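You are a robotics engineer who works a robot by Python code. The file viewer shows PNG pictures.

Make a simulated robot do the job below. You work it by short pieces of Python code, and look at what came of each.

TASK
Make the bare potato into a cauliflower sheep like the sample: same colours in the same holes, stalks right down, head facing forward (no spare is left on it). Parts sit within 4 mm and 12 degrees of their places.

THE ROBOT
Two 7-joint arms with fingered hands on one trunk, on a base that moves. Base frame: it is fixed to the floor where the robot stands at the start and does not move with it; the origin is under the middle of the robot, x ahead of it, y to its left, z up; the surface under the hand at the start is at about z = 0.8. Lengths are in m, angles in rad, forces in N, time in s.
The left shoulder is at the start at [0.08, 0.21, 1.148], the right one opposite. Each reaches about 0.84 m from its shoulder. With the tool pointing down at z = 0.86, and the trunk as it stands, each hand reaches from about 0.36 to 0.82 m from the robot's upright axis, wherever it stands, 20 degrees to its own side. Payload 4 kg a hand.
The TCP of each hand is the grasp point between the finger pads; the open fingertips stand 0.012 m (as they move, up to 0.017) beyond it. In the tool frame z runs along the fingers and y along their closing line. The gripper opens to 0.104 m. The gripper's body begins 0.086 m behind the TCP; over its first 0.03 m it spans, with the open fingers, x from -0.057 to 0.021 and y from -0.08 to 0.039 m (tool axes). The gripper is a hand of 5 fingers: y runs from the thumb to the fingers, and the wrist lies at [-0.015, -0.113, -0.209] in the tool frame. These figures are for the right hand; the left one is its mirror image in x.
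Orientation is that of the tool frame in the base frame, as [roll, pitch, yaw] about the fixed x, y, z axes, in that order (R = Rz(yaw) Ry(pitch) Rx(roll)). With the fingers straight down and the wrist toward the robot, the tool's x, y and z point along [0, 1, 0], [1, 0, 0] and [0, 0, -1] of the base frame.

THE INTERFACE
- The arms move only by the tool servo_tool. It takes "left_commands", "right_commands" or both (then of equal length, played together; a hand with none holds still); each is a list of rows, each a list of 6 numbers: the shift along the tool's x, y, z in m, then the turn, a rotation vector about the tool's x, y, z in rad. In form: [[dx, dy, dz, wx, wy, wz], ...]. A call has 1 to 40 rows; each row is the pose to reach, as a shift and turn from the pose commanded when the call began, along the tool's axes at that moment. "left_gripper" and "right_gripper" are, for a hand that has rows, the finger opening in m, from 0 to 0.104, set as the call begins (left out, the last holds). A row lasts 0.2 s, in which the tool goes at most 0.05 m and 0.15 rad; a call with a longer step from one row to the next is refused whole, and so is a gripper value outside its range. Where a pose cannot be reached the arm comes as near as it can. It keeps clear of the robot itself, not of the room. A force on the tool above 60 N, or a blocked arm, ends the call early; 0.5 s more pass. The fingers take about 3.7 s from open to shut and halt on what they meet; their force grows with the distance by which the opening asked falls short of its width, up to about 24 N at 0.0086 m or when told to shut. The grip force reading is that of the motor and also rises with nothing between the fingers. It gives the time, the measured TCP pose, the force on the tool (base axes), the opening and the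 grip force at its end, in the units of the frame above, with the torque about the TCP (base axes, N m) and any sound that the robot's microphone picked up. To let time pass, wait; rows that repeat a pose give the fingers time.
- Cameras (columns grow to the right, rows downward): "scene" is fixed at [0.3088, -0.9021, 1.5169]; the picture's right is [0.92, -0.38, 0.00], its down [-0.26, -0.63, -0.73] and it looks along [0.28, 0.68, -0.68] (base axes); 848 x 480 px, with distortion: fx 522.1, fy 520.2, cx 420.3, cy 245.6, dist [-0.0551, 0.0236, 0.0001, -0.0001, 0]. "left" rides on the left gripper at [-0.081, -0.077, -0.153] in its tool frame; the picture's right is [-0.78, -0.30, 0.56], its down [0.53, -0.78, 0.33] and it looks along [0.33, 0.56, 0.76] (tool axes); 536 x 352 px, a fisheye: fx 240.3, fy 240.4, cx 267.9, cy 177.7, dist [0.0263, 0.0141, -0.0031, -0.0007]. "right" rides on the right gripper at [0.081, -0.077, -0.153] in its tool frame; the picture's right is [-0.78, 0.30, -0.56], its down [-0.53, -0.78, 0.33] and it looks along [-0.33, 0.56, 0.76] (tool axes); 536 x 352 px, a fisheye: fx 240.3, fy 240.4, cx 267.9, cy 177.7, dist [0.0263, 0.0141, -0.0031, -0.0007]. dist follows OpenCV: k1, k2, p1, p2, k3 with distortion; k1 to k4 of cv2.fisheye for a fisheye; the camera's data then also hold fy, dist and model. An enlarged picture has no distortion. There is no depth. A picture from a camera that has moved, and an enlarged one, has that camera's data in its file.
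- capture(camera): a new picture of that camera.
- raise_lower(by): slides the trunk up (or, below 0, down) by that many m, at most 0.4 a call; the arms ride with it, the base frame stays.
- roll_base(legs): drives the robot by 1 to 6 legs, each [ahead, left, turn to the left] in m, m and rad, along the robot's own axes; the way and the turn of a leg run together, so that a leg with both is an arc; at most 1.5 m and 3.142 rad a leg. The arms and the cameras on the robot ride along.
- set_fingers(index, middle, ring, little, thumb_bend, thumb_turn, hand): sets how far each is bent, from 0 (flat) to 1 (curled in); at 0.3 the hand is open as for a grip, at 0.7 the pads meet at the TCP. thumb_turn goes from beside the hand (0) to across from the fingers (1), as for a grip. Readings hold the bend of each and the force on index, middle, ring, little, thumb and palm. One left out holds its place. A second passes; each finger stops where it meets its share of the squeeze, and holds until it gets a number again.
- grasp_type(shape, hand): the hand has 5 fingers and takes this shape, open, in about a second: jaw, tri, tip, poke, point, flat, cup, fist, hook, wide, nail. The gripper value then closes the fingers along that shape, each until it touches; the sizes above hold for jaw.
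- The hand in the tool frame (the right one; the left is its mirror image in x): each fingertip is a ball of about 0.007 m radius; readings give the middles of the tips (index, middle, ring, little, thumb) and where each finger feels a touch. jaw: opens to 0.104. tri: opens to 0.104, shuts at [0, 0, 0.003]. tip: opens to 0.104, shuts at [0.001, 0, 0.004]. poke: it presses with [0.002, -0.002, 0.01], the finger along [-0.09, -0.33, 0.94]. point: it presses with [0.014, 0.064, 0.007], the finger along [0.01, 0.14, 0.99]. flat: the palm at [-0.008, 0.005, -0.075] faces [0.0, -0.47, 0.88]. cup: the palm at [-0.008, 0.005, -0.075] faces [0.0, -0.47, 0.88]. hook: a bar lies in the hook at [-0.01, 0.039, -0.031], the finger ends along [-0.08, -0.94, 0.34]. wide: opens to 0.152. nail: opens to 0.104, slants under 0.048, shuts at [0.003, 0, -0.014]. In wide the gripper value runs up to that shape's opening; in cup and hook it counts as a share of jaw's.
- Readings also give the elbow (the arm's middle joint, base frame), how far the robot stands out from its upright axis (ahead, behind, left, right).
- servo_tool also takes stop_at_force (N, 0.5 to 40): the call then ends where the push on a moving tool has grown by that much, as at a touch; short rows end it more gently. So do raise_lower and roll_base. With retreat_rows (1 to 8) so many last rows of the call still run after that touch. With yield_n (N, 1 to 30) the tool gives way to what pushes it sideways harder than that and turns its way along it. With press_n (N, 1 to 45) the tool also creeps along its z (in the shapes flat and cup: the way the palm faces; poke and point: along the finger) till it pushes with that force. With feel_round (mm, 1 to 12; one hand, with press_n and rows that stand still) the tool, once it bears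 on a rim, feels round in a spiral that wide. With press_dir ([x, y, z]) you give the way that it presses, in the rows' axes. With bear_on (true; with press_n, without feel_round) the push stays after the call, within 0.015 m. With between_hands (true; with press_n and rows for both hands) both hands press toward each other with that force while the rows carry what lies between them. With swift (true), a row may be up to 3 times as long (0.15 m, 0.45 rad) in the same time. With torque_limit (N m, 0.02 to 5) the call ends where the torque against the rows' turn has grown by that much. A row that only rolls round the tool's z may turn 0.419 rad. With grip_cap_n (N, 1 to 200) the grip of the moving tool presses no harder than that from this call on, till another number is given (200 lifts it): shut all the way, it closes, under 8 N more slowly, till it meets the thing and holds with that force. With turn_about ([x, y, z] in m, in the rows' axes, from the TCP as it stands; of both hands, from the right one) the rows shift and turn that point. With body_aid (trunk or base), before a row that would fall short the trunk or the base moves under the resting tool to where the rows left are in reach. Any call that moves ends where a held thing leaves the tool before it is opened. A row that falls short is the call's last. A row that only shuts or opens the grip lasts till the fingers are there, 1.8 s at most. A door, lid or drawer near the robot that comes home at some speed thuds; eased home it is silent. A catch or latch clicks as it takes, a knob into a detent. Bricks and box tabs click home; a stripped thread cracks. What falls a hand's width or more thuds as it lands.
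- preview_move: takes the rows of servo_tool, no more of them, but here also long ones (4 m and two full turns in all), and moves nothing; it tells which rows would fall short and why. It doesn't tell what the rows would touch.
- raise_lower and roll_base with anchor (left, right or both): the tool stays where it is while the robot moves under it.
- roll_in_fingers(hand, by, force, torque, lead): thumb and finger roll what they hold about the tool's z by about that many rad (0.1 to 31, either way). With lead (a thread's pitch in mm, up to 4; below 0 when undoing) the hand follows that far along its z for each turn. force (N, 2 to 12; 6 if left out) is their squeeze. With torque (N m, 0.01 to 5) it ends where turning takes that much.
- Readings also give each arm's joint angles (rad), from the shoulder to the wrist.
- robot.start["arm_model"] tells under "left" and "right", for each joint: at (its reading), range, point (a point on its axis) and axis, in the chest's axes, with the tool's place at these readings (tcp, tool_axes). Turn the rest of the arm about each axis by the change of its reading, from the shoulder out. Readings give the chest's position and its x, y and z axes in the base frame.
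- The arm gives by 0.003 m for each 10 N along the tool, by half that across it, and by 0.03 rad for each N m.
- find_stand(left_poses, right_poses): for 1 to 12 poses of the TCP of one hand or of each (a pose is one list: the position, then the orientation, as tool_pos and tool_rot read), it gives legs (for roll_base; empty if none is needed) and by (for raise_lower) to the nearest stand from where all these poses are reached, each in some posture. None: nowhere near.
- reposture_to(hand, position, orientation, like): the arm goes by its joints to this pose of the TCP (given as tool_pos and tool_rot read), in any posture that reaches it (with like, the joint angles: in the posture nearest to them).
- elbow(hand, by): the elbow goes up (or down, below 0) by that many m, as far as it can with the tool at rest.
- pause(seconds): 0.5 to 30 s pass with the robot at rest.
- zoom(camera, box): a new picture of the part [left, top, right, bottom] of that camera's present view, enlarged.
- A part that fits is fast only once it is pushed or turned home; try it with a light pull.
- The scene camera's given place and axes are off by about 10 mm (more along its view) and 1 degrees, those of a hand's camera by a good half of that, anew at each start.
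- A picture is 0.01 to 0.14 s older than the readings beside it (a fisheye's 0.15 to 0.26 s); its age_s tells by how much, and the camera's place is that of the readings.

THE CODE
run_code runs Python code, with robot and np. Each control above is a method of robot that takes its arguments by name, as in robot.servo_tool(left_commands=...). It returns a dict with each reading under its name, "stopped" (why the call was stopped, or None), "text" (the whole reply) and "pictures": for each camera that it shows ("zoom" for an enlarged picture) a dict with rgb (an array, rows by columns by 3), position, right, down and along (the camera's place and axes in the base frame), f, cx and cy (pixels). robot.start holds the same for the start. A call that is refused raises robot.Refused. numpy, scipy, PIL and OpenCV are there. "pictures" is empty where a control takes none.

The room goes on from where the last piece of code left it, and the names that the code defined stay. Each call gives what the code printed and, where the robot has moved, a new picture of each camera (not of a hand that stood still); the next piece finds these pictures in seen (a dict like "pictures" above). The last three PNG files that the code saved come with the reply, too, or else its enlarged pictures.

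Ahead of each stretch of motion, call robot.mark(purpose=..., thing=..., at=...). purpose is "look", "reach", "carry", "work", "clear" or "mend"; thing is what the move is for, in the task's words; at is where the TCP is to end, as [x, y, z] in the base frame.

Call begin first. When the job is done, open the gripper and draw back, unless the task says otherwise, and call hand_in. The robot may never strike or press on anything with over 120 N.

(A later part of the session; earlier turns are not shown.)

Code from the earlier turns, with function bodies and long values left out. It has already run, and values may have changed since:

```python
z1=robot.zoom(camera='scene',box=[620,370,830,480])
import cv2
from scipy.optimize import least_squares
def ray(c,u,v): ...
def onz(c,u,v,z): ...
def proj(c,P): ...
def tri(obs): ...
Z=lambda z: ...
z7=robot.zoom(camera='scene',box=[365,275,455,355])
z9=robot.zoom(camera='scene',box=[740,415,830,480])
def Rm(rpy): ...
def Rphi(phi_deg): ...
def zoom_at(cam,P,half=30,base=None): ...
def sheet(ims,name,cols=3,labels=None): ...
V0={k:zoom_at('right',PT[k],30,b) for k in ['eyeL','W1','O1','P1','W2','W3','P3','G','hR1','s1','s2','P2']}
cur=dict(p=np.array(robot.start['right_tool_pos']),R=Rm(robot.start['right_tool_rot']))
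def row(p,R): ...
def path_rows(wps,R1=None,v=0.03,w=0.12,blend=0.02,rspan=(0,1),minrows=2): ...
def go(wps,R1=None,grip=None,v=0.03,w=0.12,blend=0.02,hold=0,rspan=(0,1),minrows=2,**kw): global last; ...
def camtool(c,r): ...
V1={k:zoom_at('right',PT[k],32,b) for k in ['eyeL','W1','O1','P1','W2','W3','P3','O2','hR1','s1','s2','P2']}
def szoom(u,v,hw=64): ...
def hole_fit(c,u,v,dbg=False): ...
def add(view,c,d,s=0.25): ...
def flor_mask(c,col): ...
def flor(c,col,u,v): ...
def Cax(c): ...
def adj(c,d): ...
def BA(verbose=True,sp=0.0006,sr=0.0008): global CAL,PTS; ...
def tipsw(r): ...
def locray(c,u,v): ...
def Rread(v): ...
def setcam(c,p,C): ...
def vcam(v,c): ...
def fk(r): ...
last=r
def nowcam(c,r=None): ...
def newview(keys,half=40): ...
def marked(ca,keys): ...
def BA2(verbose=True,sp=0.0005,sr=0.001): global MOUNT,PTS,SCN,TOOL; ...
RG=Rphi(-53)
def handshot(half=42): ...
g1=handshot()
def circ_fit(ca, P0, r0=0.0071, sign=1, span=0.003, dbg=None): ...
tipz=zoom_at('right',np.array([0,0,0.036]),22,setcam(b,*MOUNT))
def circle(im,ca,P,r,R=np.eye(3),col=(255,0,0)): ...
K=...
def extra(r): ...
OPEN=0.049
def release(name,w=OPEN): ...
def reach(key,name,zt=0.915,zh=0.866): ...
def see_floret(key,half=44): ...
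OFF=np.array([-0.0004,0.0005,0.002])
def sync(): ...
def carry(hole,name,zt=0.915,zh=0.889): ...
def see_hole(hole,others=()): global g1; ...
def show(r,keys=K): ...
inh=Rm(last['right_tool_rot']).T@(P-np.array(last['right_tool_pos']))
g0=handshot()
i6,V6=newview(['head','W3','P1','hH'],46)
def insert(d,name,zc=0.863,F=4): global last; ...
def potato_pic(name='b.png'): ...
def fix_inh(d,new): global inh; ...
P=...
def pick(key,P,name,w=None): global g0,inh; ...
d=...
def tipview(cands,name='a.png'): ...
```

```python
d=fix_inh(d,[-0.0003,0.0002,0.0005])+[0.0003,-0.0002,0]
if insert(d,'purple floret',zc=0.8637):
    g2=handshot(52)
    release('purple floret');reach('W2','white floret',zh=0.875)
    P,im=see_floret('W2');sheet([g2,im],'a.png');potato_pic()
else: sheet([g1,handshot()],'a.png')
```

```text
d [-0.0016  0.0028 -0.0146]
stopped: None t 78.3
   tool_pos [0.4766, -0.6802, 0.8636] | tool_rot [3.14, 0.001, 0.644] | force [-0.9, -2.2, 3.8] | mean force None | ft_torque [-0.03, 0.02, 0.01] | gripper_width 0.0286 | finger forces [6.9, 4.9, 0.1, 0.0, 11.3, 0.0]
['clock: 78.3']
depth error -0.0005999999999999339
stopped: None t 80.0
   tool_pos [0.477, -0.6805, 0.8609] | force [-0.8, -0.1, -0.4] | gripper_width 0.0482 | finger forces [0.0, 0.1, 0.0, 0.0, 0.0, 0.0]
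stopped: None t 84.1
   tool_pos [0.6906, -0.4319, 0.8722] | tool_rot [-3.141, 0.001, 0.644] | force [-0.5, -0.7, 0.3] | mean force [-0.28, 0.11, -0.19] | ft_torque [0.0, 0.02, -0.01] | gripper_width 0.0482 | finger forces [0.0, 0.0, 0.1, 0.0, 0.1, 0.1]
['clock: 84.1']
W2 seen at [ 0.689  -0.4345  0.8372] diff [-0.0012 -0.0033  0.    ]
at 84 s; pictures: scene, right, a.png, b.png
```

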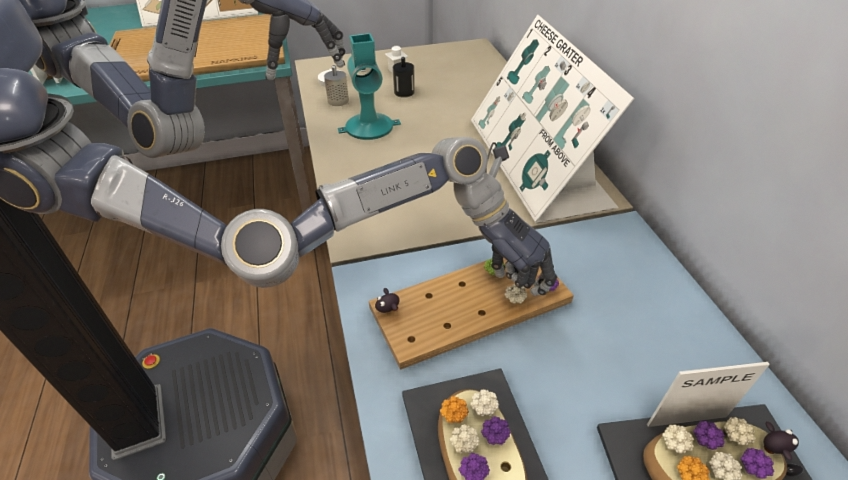

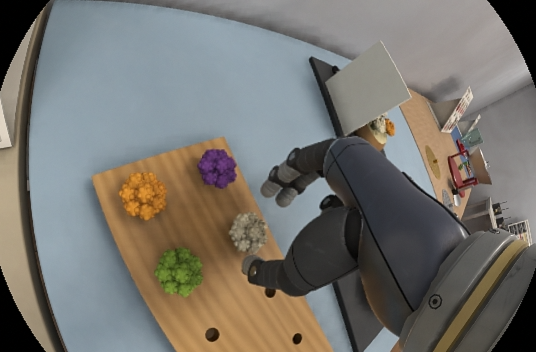

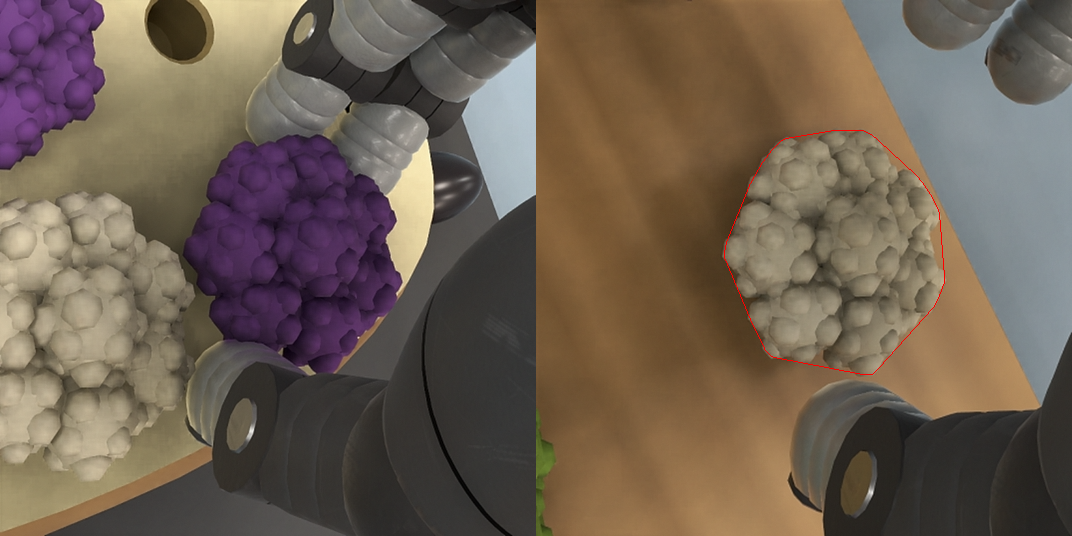

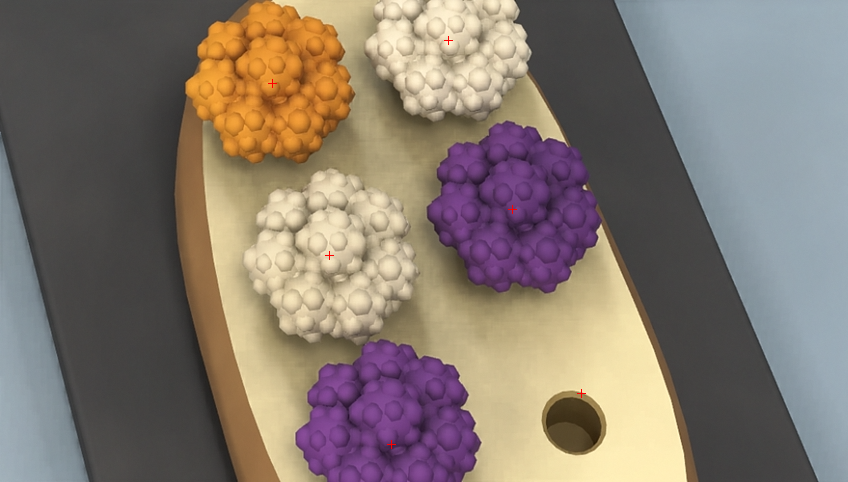

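```python
see_floret('P2');print(camtool(seen['right'],last)[0])
if pick('W2',P+[0,0.0004,0.0005],'white floret'):
    carry('hL3','white floret',zt=0.925,zh=0.892);d=see_hole('hL3')
    tipview([inh,[-0.0005,0.0005,0.0018]],'b.png')
```

```text
P2 seen at [ 0.7545 -0.4336  0.8371] diff [-0.0009 -0.0033  0.    ]
[ 0.0823 -0.0785 -0.1526]
stopped: None t 87.3
   tool_pos [0.6899, -0.4331, 0.839] | tool_rot [-3.141, 0.001, 0.643] | force [0.1, 0.2, -0.7] | mean force [0.01, -0.14, 0.08] | ft_torque [-0.02, -0.02, -0.01] | gripper_width 0.0312 | finger forces [5.8, 4.6, 0.1, 0.0, 10.6, 0.0] | fingertips [[0.0086, 0.0218, 0.0034], [-0.0093, 0.0222, 0.0036], [-0.0253, -0.0072, -0.0636], [-0.0355, -0.0078, -0.0685], [-0.0003, -0.0238, 0.0031]] | touch [[0.0075, 0.0166, 0.0037], [-0.0064, 0.0166, 0.0038], None, None, [0.0008, -0.0195, 0.0032]]
['clock: 87.3']
in hand [-0.0013  0.0003  0.0013]
stopped: None t 92.4
   tool_pos [0.5209, -0.6865, 0.8922] | tool_rot [-3.141, 0.001, 0.643] | force [0.3, 0.7, -0.3] | mean force [0.24, 0.37, -0.64] | ft_torque [0.02, 0.02, -0.03] | gripper_width 0.0306 | finger forces [6.0, 5.1, 0.0, 0.0, 10.8, 0.0]
['clock: 92.4']
hL3 [-0.0004  0.0008  0.    ] 0.7777777777777778
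tip to hole [-0.0006  0.0003 -0.0155]
at 92 s; pictures: scene, right, a.png, b.png
```

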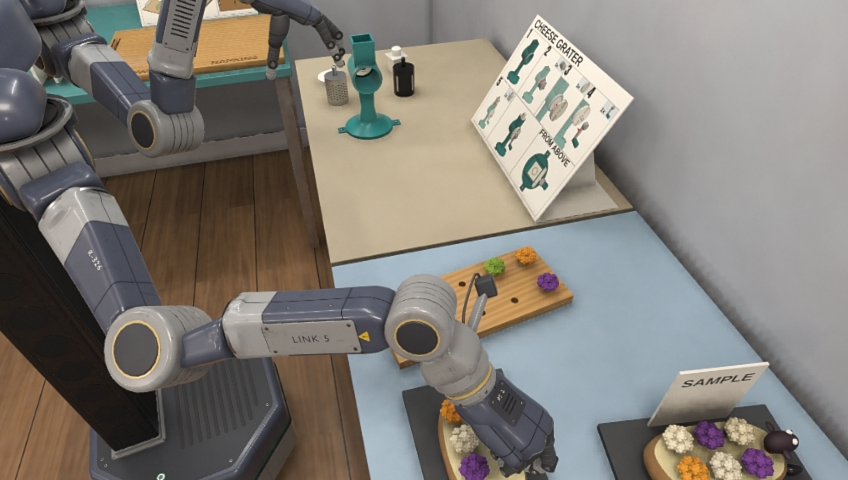

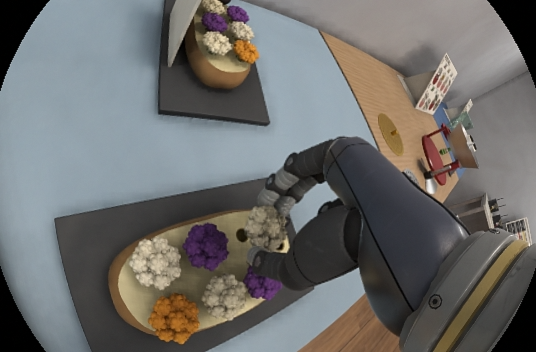

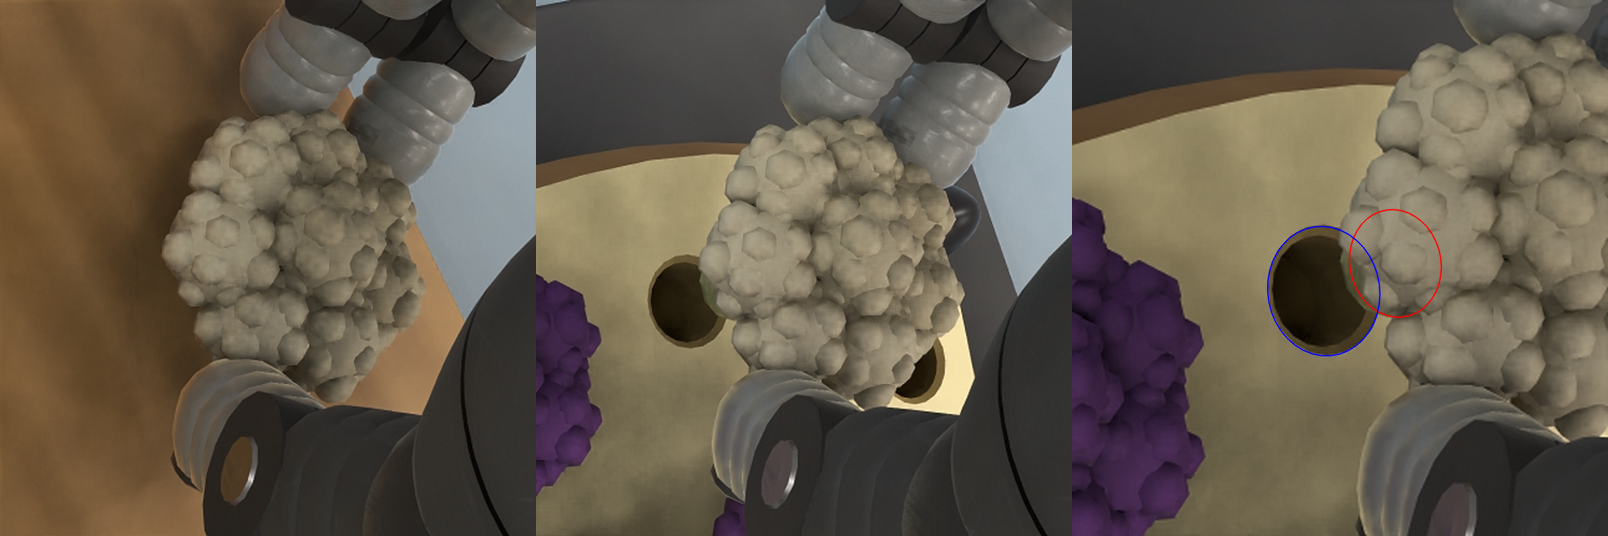

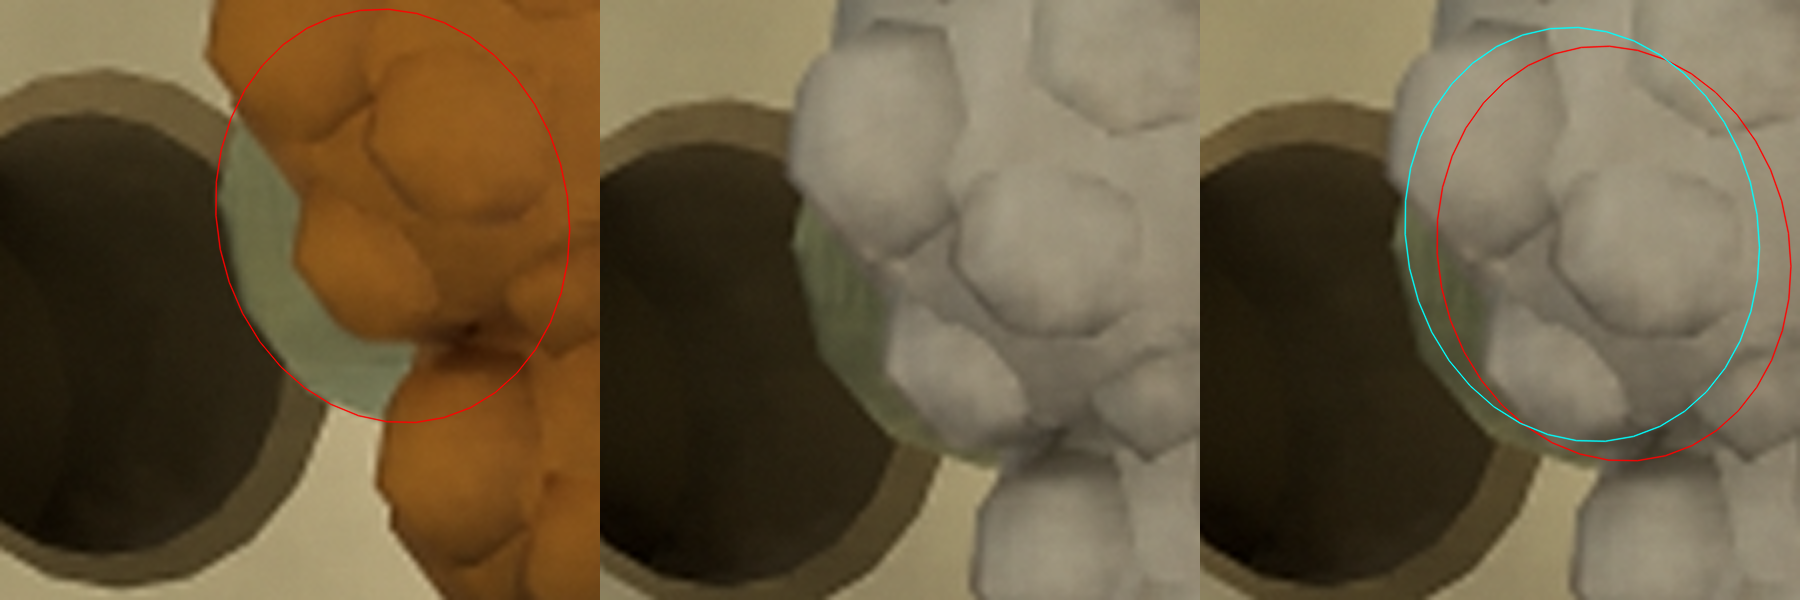

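```python
d=fix_inh(d,[-0.0005,-0.0003,0.0018])
if insert(d,'white floret',zc=0.8632):
    g2=handshot(52);release('white floret',0.042)
sheet([g1,handshot(52)],'a.png')
# head model
add(6,V6['head'],dict(c4=(93,507),earL=(406,92),earR=(152,263)))
for nm,uv in (('hL3',(119.5,187)),('hH',(247,278))): add(6,V6['hH'],{nm:uv},0.2)
for k in ('W3','P1'):
    uv,im,h=flor(V6[k],k[0],268,268);add(6,V6[k],{k:uv},0.5)
BA2(False,sp=0.001)
print({k:PTS[k] for k in ('hH','hL3','hR3','hL1','hR1','earL','earR','eyeL','eyeR')})
def head_mask(c):
    g=cv2.GaussianBlur(c['rgb'],(0,0),0.8).astype(int)
    m=((g.max(2)<115)&(g[...,2]>0.72*g[...,0])&(g[...,0]>=g[...,1])).astype(np.uint8)
    m=cv2.morphologyEx(m,cv2.MORPH_OPEN,np.ones((3,3)))
    n,lab,st,ce=cv2.connectedComponentsWithStats(m);i=1+np.argmax(st[1:,4])
    cs,_=cv2.findContours((lab==i).astype(np.uint8),cv2.RETR_EXTERNAL,cv2.CHAIN_APPROX_NONE);return cs[0][::3,0,:].astype(float)
HV=[vcam('s',Z(z7)),vcam(0,V0['eyeL']),vcam(1,V1['eyeL']),vcam(6,V6['head'])]
HC=[head_mask(c) for c in HV]
def rays(c,uv):
    d=np.c_[(uv[:,0]-c['cx'])/c['f'],(uv[:,1]-c['cy'])/c['f'],np.ones(len(uv))]@Cax(c).T;return d/np.linalg.norm(d,axis=1)[:,None]
def ell_res(c,uv,cen,ax,R):
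    o=(R.T@(c['position']-cen))/ax;D=(rays(c,uv)@R)/ax;D/=np.linalg.norm(D,axis=1)[:,None]
    return (np.linalg.norm(o-(D@o)[:,None]*D,axis=1)-1)*15
f=lambda x:np.concatenate([ell_res(c,uv,x[:3],x[3:6],Rm([0,x[6],x[7]])) for c,uv in zip(HV,HC)])
s=least_squares(f,[0.481,-0.3625,0.841,0.019,0.014,0.014,0,0],loss='cauchy',f_scale=0.3,x_scale=[.001]*6+[.05]*2);HM=s.x;print('head',HM)
ims=[]
for c,uv in zip(HV,HC):
    im=c['rgb'].copy();e=ell_res(c,uv,HM[:3],HM[3:6],Rm([0,HM[6],HM[7]]))
    for p,q in zip(uv,e): cv2.circle(im,tuple(int(t) for t in p),1,(0,255,0) if abs(q)<0.4 else (255,0,0),-1)
    bh=2*PTS['W3']-PTS['P3'];bh[2]=0.82;circle(im,c,bh,0.0065,col=(0,255,255));ims.append(im[:,:536])
print('board hole',bh);sheet(ims,'b.png',cols=2)
```

```text
d [-0.0009 -0.0007 -0.015 ]
stopped: stopped in row 10 (right hand): the force on the tool changed by as much as was asked; the commanded pose now lies on the row's line, as far along as the tool got t 94.9
   tool_pos [0.5201, -0.687, 0.8665] | tool_rot [3.141, 0.001, 0.646] | force [-0.2, -1.9, 0.6] | mean force None | ft_torque [0.0, -0.02, 0.02] | gripper_width 0.0314 | finger forces [6.5, 5.9, 0.0, 0.1, 10.6, 0.1]
['clock: 94.9', "stopped in row 10 (right hand): the force on the tool changed by as much as was asked; the commanded pose now lies on the row's line, as far along as the tool got"]
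depth error 0.0015000000000000568
stopped: None t 96.6
   tool_pos [0.5195, -0.687, 0.8655] | force [-0.2, -0.7, 0.8] | gripper_width 0.0418 | finger forces [0.1, 0.1, 0.0, 0.1, 0.1, 0.1]
cost 12.949936996187798 scene [ 0.0056  0.0006  0.0004 -0.015   0.0066  0.0213] mount [ 0.0003 -0.0038  0.0011 -0.0009  0.0013 -0.0062] sd [0.0006 0.0007 0.0012 0.0029 0.0022 0.0039]
 view 0 [ 0.388  -0.4591  1.0517] [-0.0005 -0.0004  0.     -0.0003 -0.      0.0002]
 view 1 [ 0.4742 -0.444   1.0009] [ 0.0005 -0.0008 -0.001  -0.0001 -0.0004 -0.0003]
 view 2 [ 0.5587 -0.4305  0.8895] [-0.0001 -0.0005  0.0087  0.0036  0.0025 -0.0004]
 view 3 [ 0.5586 -0.4304  0.8899] [ 0.0001 -0.0004  0.0004 -0.     -0.     -0.0002]
 view 4 [ 0.5585 -0.4316  0.839 ] [ 0.001  -0.0006 -0.0005  0.      0.0001  0.0001]
 view 5 [ 0.4916 -0.5954  0.8941] [ 0.0002  0.0008 -0.0003 -0.     -0.0001 -0.0004]
 view 6 [ 0.4948 -0.4344  0.8396] [-0.0009  0.0008  0.0005  0.0002 -0.      0.0004]
{'hH': array([ 0.4925, -0.7214,  0.8484]), 'hL3': array([ 0.5198, -0.6882,  0.8483]), 'hR3': array([ 0.4774, -0.6813,  0.8484]), 'hL1': array([ 0.5338, -0.6032,  0.8483]), 'hR1': array([ 0.4913, -0.5962,  0.8483]), 'earL': array([ 0.487 , -0.3816,  0.8476]), 'earR': array([ 0.4865, -0.3436,  0.8471]), 'eyeL': array([ 0.4703, -0.3694,  0.8496]), 'eyeR': array([ 0.4696, -0.3562,  0.8501])}
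head [ 0.4815 -0.3625  0.8394  0.0212  0.0139  0.0149 -0.1507  0.0093]
board hole [ 0.4933 -0.3615  0.82  ]
at 97 s; pictures: scene, right, a.png, b.png
```

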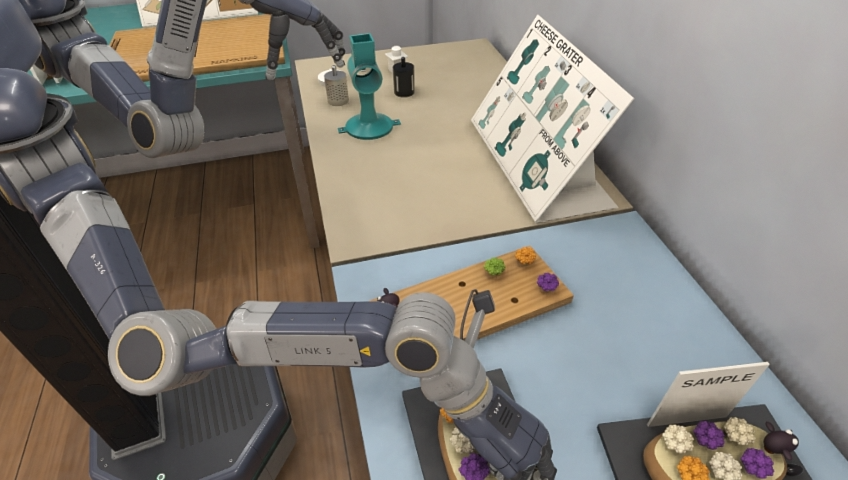

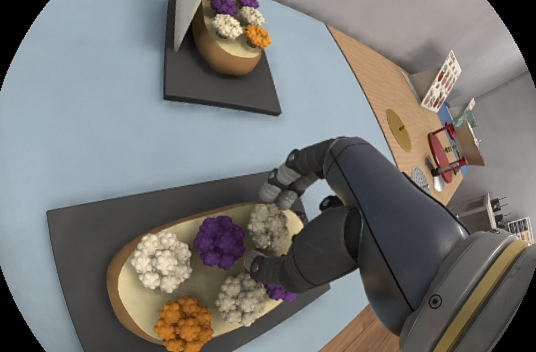

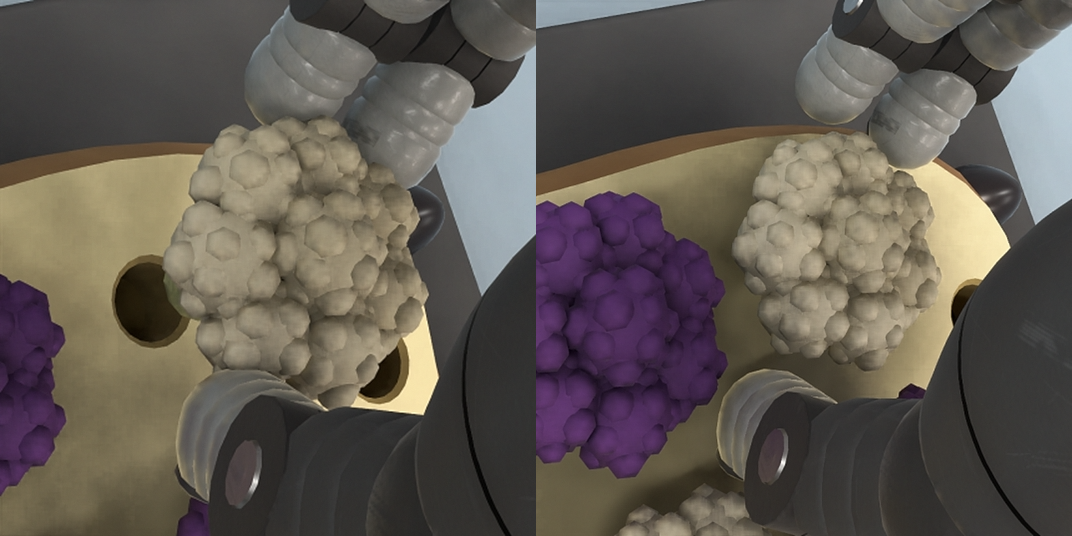

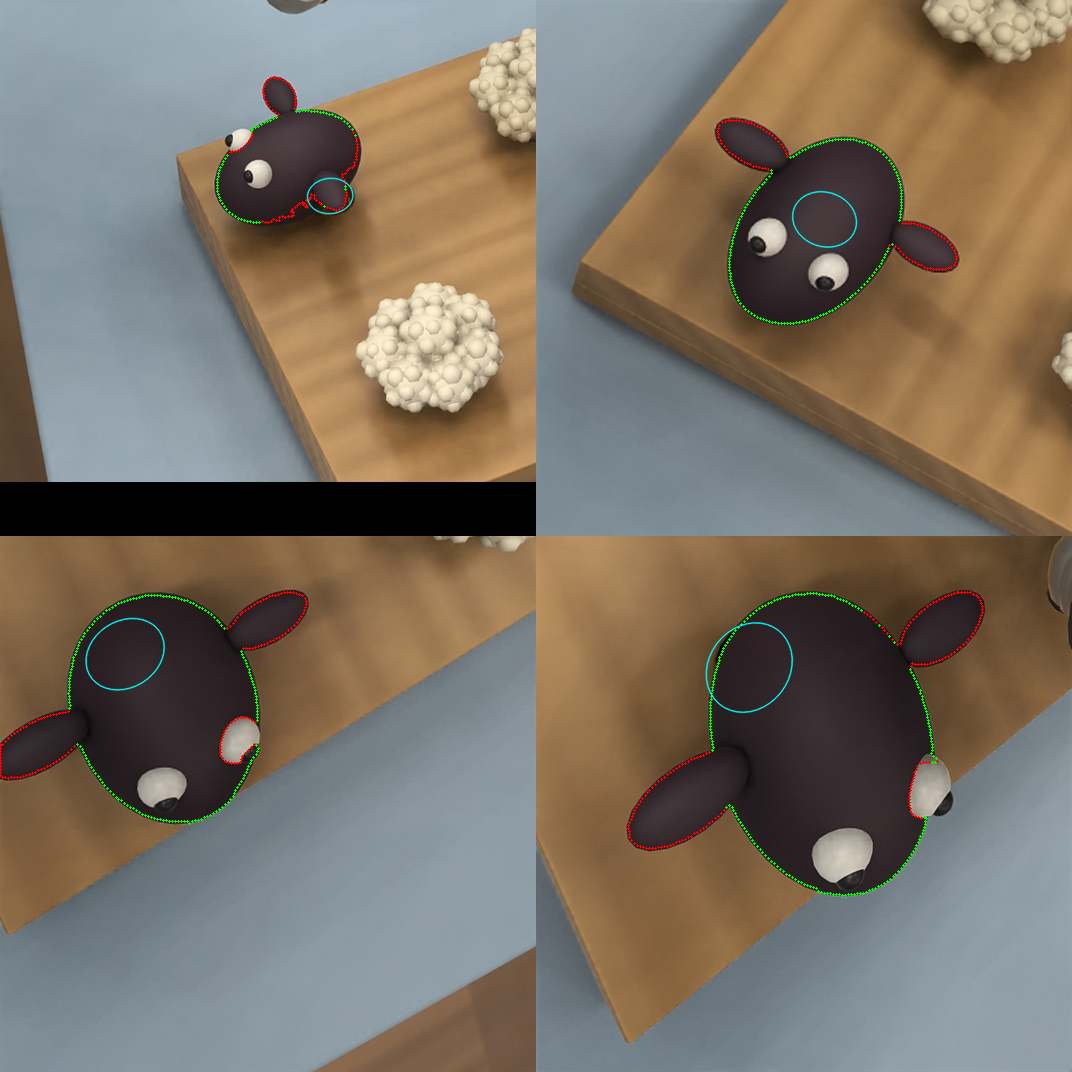

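```python
fw=(PTS['hR3']+PTS['hL3']-PTS['hR1']-PTS['hL1']);FW=np.degrees(np.arctan2(fw[1],fw[0]));print('forward',FW)
e=PTS['earR']-PTS['earL'];print('head facing',np.degrees(np.arctan2(e[1],e[0]))+90-360)
sync()
for ph in (-179,-165,-150,-89):
    ps=[(np.r_[cur['p'][:2],0.92],-53),([0.4815,-0.3625,0.91],ph),([0.4815,-0.3625,0.842],ph),([0.4815,-0.3625,0.93],ph),([0.49,-0.733,0.93],ph+80),([0.49,-0.733,0.868],ph+80)]
    print(ph,robot.preview_move(right_commands=[row(p,Rphi(a)) for p,a in ps])['text'])
print(last['right_joint angles'])
# sample's head
cs_=vcam('s',Z(z9));
for z in (0.872,0.876,0.88): 
    a,b_=onz(cs_,311,86,z),onz(cs_,441,291,z);print(z,a,b_,np.linalg.norm(a-b_))
c1_=vcam('s',Z(z1));SF={k:onz(c1_,*uv,0.8637) for k,uv in dict(L1=(234,291),L2=(358,278),L3=(479,265),R1=(297,422.5),R2=(426,408),R3=(554,393)).items()};print(SF)
```

```text
forward -99.30124581277492
head facing -179.22751389057342
-179 every row is in reach
right fingertips at the last pose, as now bent (base frame): [[0.493, -0.761, 0.865], [0.477, -0.76, 0.865], [0.466, -0.722, 0.925], [0.454, -0.719, 0.931], [0.493, -0.704, 0.866]]
-165 every row is in reach
right fingertips at the last pose, as now bent (base frame): [[0.5, -0.759, 0.865], [0.484, -0.762, 0.865], [0.464, -0.728, 0.925], [0.452, -0.728, 0.931], [0.486, -0.704, 0.866]]
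-150 every row is in reach
right fingertips at the last pose, as now bent (base frame): [[0.506, -0.756, 0.865], [0.492, -0.762, 0.865], [0.464, -0.735, 0.925], [0.452, -0.738, 0.931], [0.479, -0.706, 0.866]]
-89 every row is in reach
right fingertips at the last pose, as now bent (base frame): [[0.518, -0.73, 0.865], [0.516, -0.746, 0.865], [0.479, -0.757, 0.925], [0.476, -0.768, 0.931], [0.461, -0.73, 0.866]]
[1.155, 1.178, -0.92, 0.813, 0.576, -1.119, 0.436]
0.872 [ 0.8577 -0.7946  0.872 ] [ 0.8463 -0.8311  0.872 ] 0.03829205249386314
0.876 [ 0.8543 -0.7952  0.876 ] [ 0.8429 -0.8316  0.876 ] 0.03805428013219903
0.88 [ 0.851  -0.7959  0.88  ] [ 0.8396 -0.832   0.88  ] 0.03781650777053514
{'L1': array([ 0.7399, -0.7548,  0.8637]), 'L2': array([ 0.781 , -0.7681,  0.8637]), 'L3': array([ 0.8216, -0.781 ,  0.8637]), 'R1': array([ 0.7265, -0.7964,  0.8637]), 'R2': array([ 0.7675, -0.8094,  0.8637]), 'R3': array([ 0.8088, -0.8224,  0.8637])}
at 97 s; pictures: scene
```

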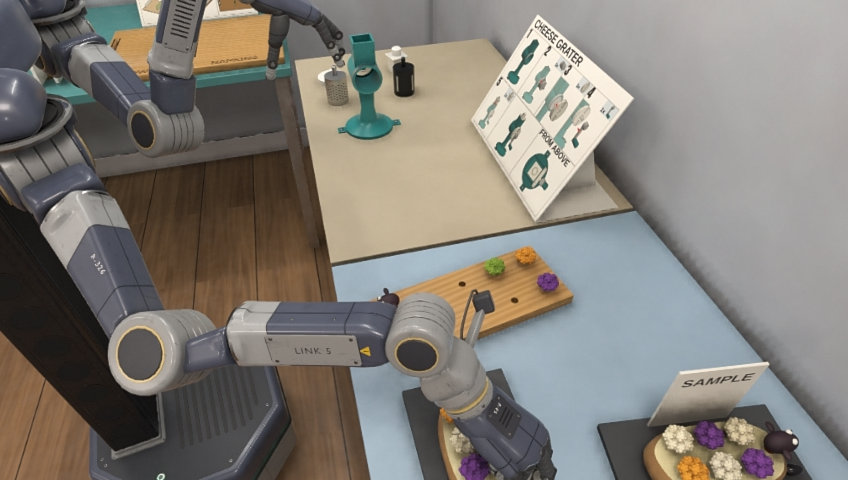

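```python
RH=Rm([0,HM[6],HM[7]])
pupL,e1=tri([(vcam('s',Z(z7)),248.5,176.5),(vcam(0,V0['eyeL']),289,284),(vcam(1,V1['eyeL']),251,217),(vcam(6,V6['head']),406,266)])
pupR,e2=tri([(vcam('s',Z(z7)),229.5,140),(vcam(0,V0['eyeL']),221,244),(vcam(1,V1['eyeL']),167,268),(vcam(6,V6['head']),314,342)])
print(pupL,e1,pupR,e2)
HP={k:RH.T@(p-HM[:3]) for k,p in dict(earL=PTS['earL'],earR=PTS['earR'],pupL=pupL,pupR=pupR).items()};print(HP)
uvs=dict(earL=(311,86),earR=(441,291),pupL=(465,121),pupR=(516,197))
sil=np.array([(265,190),(272,160),(290,139),(315,125),(360,116),(400,116),(500,155),(517,175),(520,225),(505,252),(480,270),(385,286),(350,281),(315,267),(285,245),(270,220)],float)
g=cv2.GaussianBlur(cs_['rgb'],(0,0),0.8).astype(int);m=((g.max(2)<120)&(g[...,2]>=g[...,1]-2)&(g[...,0]>g[...,1]+3)&(g[...,0]>g[...,2])).astype(np.uint8)
m=cv2.morphologyEx(m,cv2.MORPH_OPEN,np.ones((5,5)));n,lab,st,ce=cv2.connectedComponentsWithStats(m)
sil=cv2.findContours((lab==lab[195,380]).astype(np.uint8),cv2.RETR_EXTERNAL,cv2.CHAIN_APPROX_NONE)[0][0][::6,0,:].astype(float)
for zc in (0.864,0.867,0.870):
    def f(x):
        R=Rm([0,x[2],x[3]]);c=np.r_[x[:2],zc]
        return np.concatenate([ell_res(cs_,sil,c,HM[3:6],R)*0.5]+[(proj(cs_,c+R@HP[k])-uvs[k])/6 for k in uvs])
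    s=least_squares(f,[0.857,-0.815,0,np.radians(162.5)],loss='cauchy',f_scale=0.3,x_scale=[.001,.001,.05,.05]);print(zc,s.x,np.degrees(s.x[2:]),s.cost,f(s.x)[-8:])
im=cs_['rgb'].copy()
for p in sil: cv2.circle(im,tuple(int(t) for t in p),1,(0,255,0),-1)
sheet([im],'a.png')
```

```text
[ 0.4674 -0.3701  0.8504] [0.00013654111572735278, 0.00019630819475779986, 0.00010488368840546301, 0.0002908891100889139] [ 0.4672 -0.3558  0.8506] [9.563222339887897e-05, 0.00016840880772885458, 0.00012372152801406178, 0.0002442568171913125]
{'earL': array([ 0.0065, -0.0191,  0.0072]), 'earR': array([0.0063, 0.0189, 0.0068]), 'pupL': array([-0.0123, -0.0074,  0.013 ]), 'pupR': array([-0.0124,  0.0069,  0.0132])}
0.864 [ 0.8595 -0.8148 -0.023   2.8145] [ -1.3173 161.2562] 14.581980499306512 [ 1.0184 -0.3649  0.0743 -0.411   0.6113  0.1984  0.421   0.2242]
0.867 [ 0.857  -0.8152 -0.04    2.8122] [ -2.2934 161.13  ] 14.503190803577246 [ 1.1376 -0.5228  0.2143 -0.4007  0.7818  0.2397  0.6059  0.3261]
0.87 [ 0.8545 -0.8156 -0.0783  2.8223] [ -4.4834 161.7052] 14.440498195917302 [ 1.3197 -0.6568  0.837  -0.3953  0.9079  0.2587  0.9027  0.3846]
at 97 s; pictures: a.png
```

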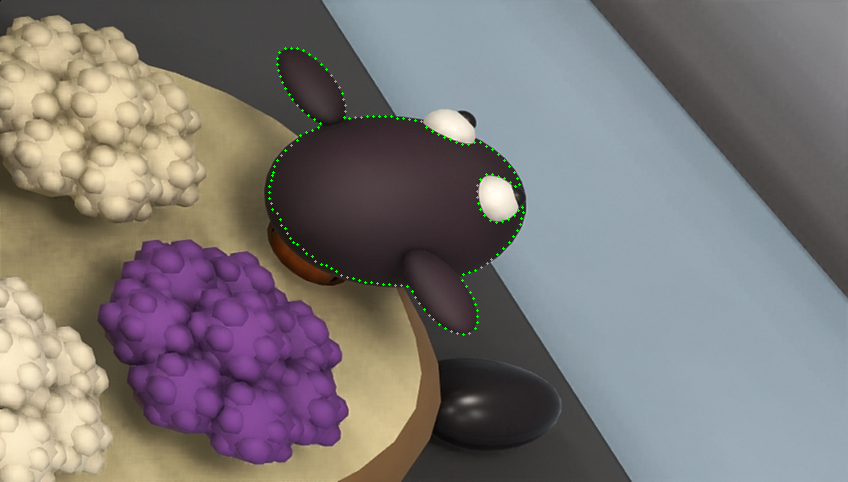

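```python
RHG=Rm([0,-0.145,0])@Rphi(-179.2)
HOFF=np.array([-0.0002,0.0004,0.003])   # head centre in the tool frame
pg=HM[:3]-RHG@HOFF;ph=pg-RHG[:,2]*0.04
wps=[np.r_[cur['p'][:2],0.92],np.r_[ph[0]-0.004,ph[1],0.915],ph]
rows,_,_=path_rows(wps,RHG,w=0.14,rspan=(0.1,0.93));print(len(rows))
pv=robot.preview_move(right_commands=rows);print(pv['text'])
if pv['text'].startswith('every row'):
    robot.mark(purpose='reach',thing='head',at=pg.tolist())
    r=go(wps,RHG,w=0.14,rspan=(0.1,0.93),hold=2);show(r,K+('right_joint angles',));extra(r)
    b=robot.capture(camera='right')['pictures']['right'];hz=zoom_at('right',HM[:3],46,nowcam(b))
    sheet([marked(nowcam(hz),['earL','earR',pupL,pupR,'c4'])],'a.png');potato_pic()
```

```text
25
every row is in reach
right fingertips at the last pose, as now bent (base frame): [[0.45, -0.371, 0.874], [0.449, -0.355, 0.874], [0.474, -0.338, 0.938], [0.474, -0.326, 0.944], [0.505, -0.362, 0.883]]
stopped: None t 104.9
   tool_pos [0.4739, -0.3624, 0.8828] | tool_rot [-2.993, -0.006, -1.558] | force [0.2, 1.0, 0.4] | mean force [0.29, 0.0, 0.02] | ft_torque [0.0, 0.02, -0.03] | gripper_width 0.0419 | finger forces [0.0, 0.0, 0.0, 0.1, 0.1, 0.1] | joint angles [-0.269, 1.504, 1.616, 1.086, -1.911, -1.824, 2.274]
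['clock: 104.9']
at 105 s; pictures: scene, right, a.png, b.png
```

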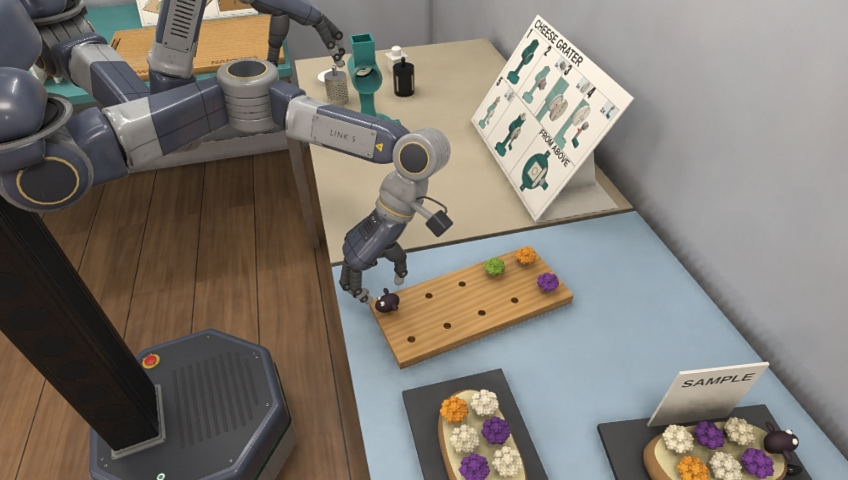

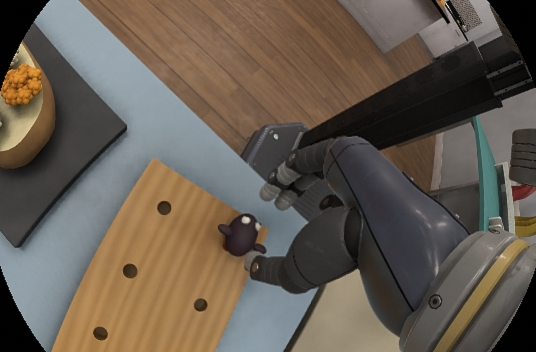

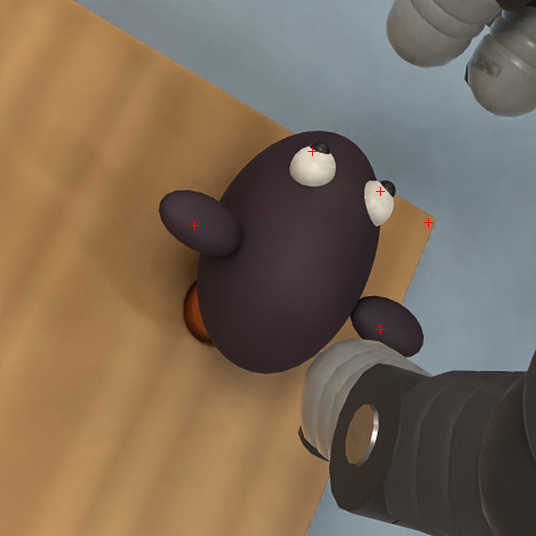

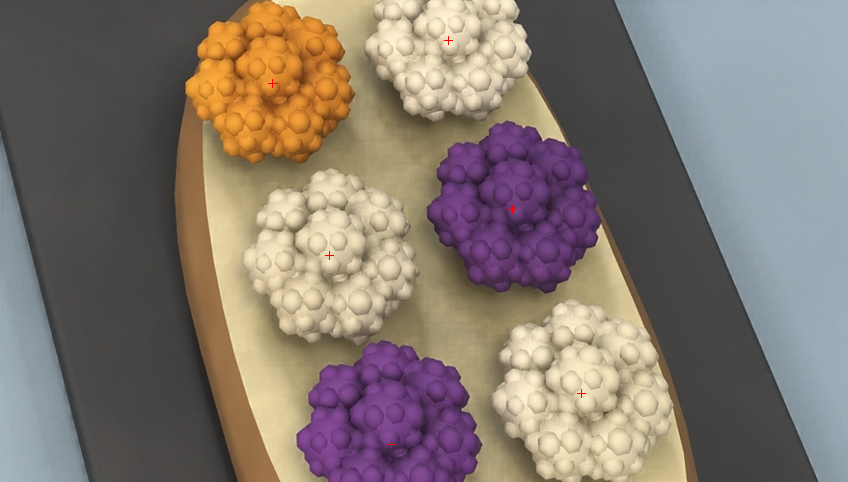

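```python
i8,V8=newview(['c1'],24)
PTS['pupL']=pupL;PTS['pupR']=pupR
add('s',Z(z7),dict(pupL=(248.5,176.5),pupR=(229.5,140)),0.35);add(0,V0['eyeL'],dict(pupL=(289,284),pupR=(221,244)));add(1,V1['eyeL'],dict(pupL=(251,217),pupR=(167,268)));add(6,V6['head'],dict(pupL=(406,266),pupR=(314,342)))
add(i8,hz,dict(pupL=(321,150),pupR=(387,189),earL=(201,223),earR=(388,326),c4=(434,219)))
BA2(False,sp=0.001)
s8=Z(robot.zoom(camera='scene',box=[330,262,425,322]))
T=TOOL[i8];tw=[T[0]+T[1]@np.array(t) for t in last['right_fingertips']]
HV=[vcam('s',Z(z7)),vcam(0,V0['eyeL']),vcam(1,V1['eyeL']),vcam(6,V6['head']),vcam(i8,hz)]
m_=dict(hz);m_['rgb']=hz['rgb'].copy();m_['rgb'][340:,300:]=200;m_['rgb'][:120,380:]=200
HC=HC[:4]+[head_mask(m_)]
f=lambda x:np.concatenate([ell_res(c,uv,x[:3],x[3:6],Rm([0,x[6],x[7]])) for c,uv in zip(HV,HC)])
s=least_squares(f,HM,loss='cauchy',f_scale=0.3,x_scale=[.001]*6+[.05]*2);HM=s.x;print('head',HM,'in tool',T[1].T@(HM[:3]-T[0]))
sheet([marked(vcam(i8,V8['c1']),['c1']),marked(vcam('s',s8),tw+['earL','earR'])],'a.png')
sync();RP=Rphi(FW)
ps=[(pg,RHG),([0.485,-0.362,0.93],Rphi(-179)),([0.491,-0.729,0.93],RP),([0.491,-0.729,0.868],RP)]
print(robot.preview_move(right_commands=[row(p,R) for p,R in ps])['text']);print(last['right_elbow'],last['left_tool_pos'],last['chest position'])
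```

```text
view 8 [ 0.0814 -0.0778 -0.1525]
cost 15.599356825199347 scene [ 0.0056  0.0003 -0.0006 -0.0149  0.0061  0.0209] mount [ 0.0002 -0.0038  0.0004 -0.0007  0.001  -0.0066] sd [0.0005 0.0006 0.001  0.0026 0.002  0.0034]
 view 0 [ 0.388  -0.4591  1.0517] [-0.0005 -0.0003  0.0002 -0.0002 -0.      0.0002]
 view 1 [ 0.4742 -0.444   1.0009] [ 0.0003 -0.0008 -0.0009 -0.0003 -0.0002 -0.0004]
 view 2 [ 0.5587 -0.4305  0.8895] [-0.0002 -0.0003  0.0088  0.0032  0.003  -0.0006]
 view 3 [ 0.5586 -0.4304  0.8899] [-0.     -0.0002  0.0005 -0.0001 -0.     -0.0002]
 view 4 [ 0.5585 -0.4316  0.839 ] [ 0.0009 -0.0005 -0.0005  0.      0.0001  0.0001]
 view 5 [ 0.4916 -0.5954  0.8941] [ 0.0001  0.0007 -0.0003 -0.     -0.0001 -0.0005]
 view 6 [ 0.4948 -0.4344  0.8396] [-0.0011  0.001   0.0005  0.0002 -0.0001  0.0006]
 view 8 [ 0.4739 -0.3624  0.8828] [ 0.0004 -0.0004 -0.0003  0.     -0.0001 -0.0001]
head [ 0.4811 -0.3621  0.8395  0.0213  0.014   0.0145 -0.1468  0.0177] in tool [-0.0009 -0.0004  0.0435]
every row is in reach
right fingertips at the last pose, as now bent (base frame): [[0.496, -0.758, 0.864], [0.48, -0.756, 0.864], [0.469, -0.718, 0.924], [0.457, -0.716, 0.93], [0.496, -0.701, 0.865]]
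[0.362, -0.1126, 1.1271] [0.4677, -0.0638, 1.1334] [0.0031, 0.0006, 1.1474]
at 105 s; pictures: scene, a.png
```

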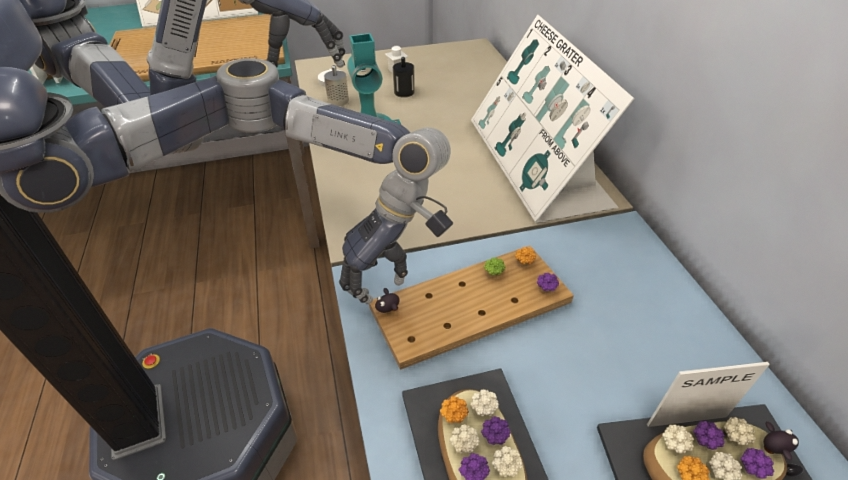

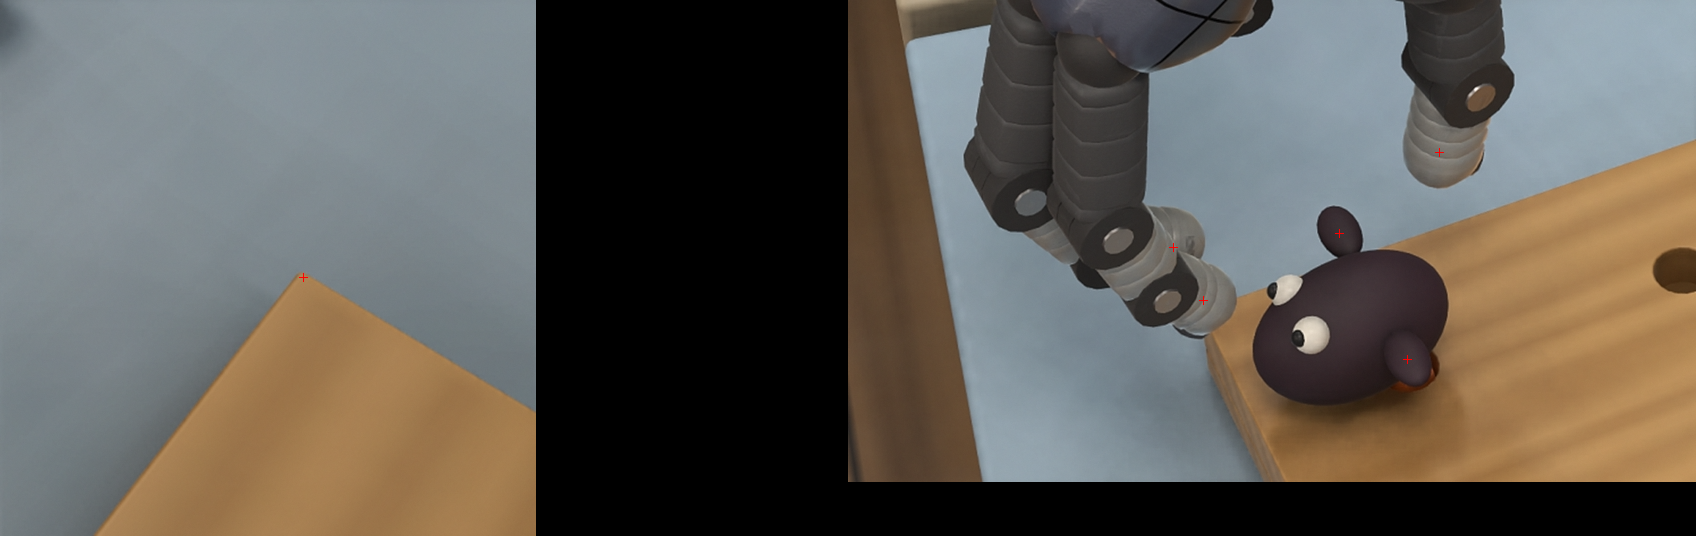

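```python
print(last['text'])
lb=robot.capture(camera='left')['pictures']['left']
sheet([lb,Z(robot.zoom(camera='scene',box=[190,0,370,130]))],'a.png')
```

```text
clock: 104.9
left_tool_pos: [0.4677, -0.0638, 1.1334]
left_tool_rot: [-3.141, -0.001, 1.57]
left_force: [0.7, 0.2, 0.4]
left_mean force: [-0.12, 0.11, 0.04]
left_ft_torque: [0.0, 0.03, -0.02]
left_gripper_width: 0.1037
left_finger_force: 0.0
left_shape: jaw
left_bend: [0.3, 0.3, 0.3, 0.3, 0.3, 0.97]
left_finger forces: [0.1, 0.0, 0.1, 0.0, 0.1, 0.0]
left_fingertips: [[-0.0067, 0.0578, 0.0025], [0.0111, 0.0585, 0.0037], [0.0283, 0.06, -0.0002], [0.0437, 0.0573, -0.0189], [0.0, -0.0596, 0.0019]]
left_joint angles: [-1.037, 1.379, 0.37, 1.452, -0.974, -2.018, 0.077]
left_elbow: [0.2232, -0.0443, 1.0705]
right_tool_pos: [0.4739, -0.3624, 0.8828]
right_tool_rot: [-2.993, -0.006, -1.558]
right_force: [0.2, 1.0, 0.4]
right_mean force: [0.29, 0.0, 0.02]
right_ft_torque: [0.0, 0.02, -0.03]
right_gripper_width: 0.0419
right_finger_force: 0.0
right_shape: tri
right_bend: [0.54, 0.54, 0.95, 0.96, 0.54, 1.0]
right_finger forces: [0.0, 0.0, 0.0, 0.1, 0.1, 0.1]
right_fingertips: [[0.0081, 0.0274, 0.0043], [-0.0081, 0.0281, 0.0044], [-0.0255, -0.007, -0.0561], [-0.0373, -0.0086, -0.0608], [-0.0006, -0.0289, 0.0026]]
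right_joint angles: [-0.269, 1.504, 1.616, 1.086, -1.911, -1.824, 2.274]
right_elbow: [0.362, -0.1126, 1.1271]
right joints allow a turn about the tool's z of: [0.873, 0.0]
trunk travel left (down, up): [-0.522, 0.318]
robot x, y, heading: [-0.0008, -0.003, -0.003]
stands out: [0.616, 0.27, 0.297, 0.396]
chest position: [0.0031, 0.0006, 1.1474]
chest axes: [[1.0, 0.0, -0.0029], [0.0, 1.0, 0.0011], [0.0029, -0.0011, 1.0]]
at 105 s; pictures: a.png
```

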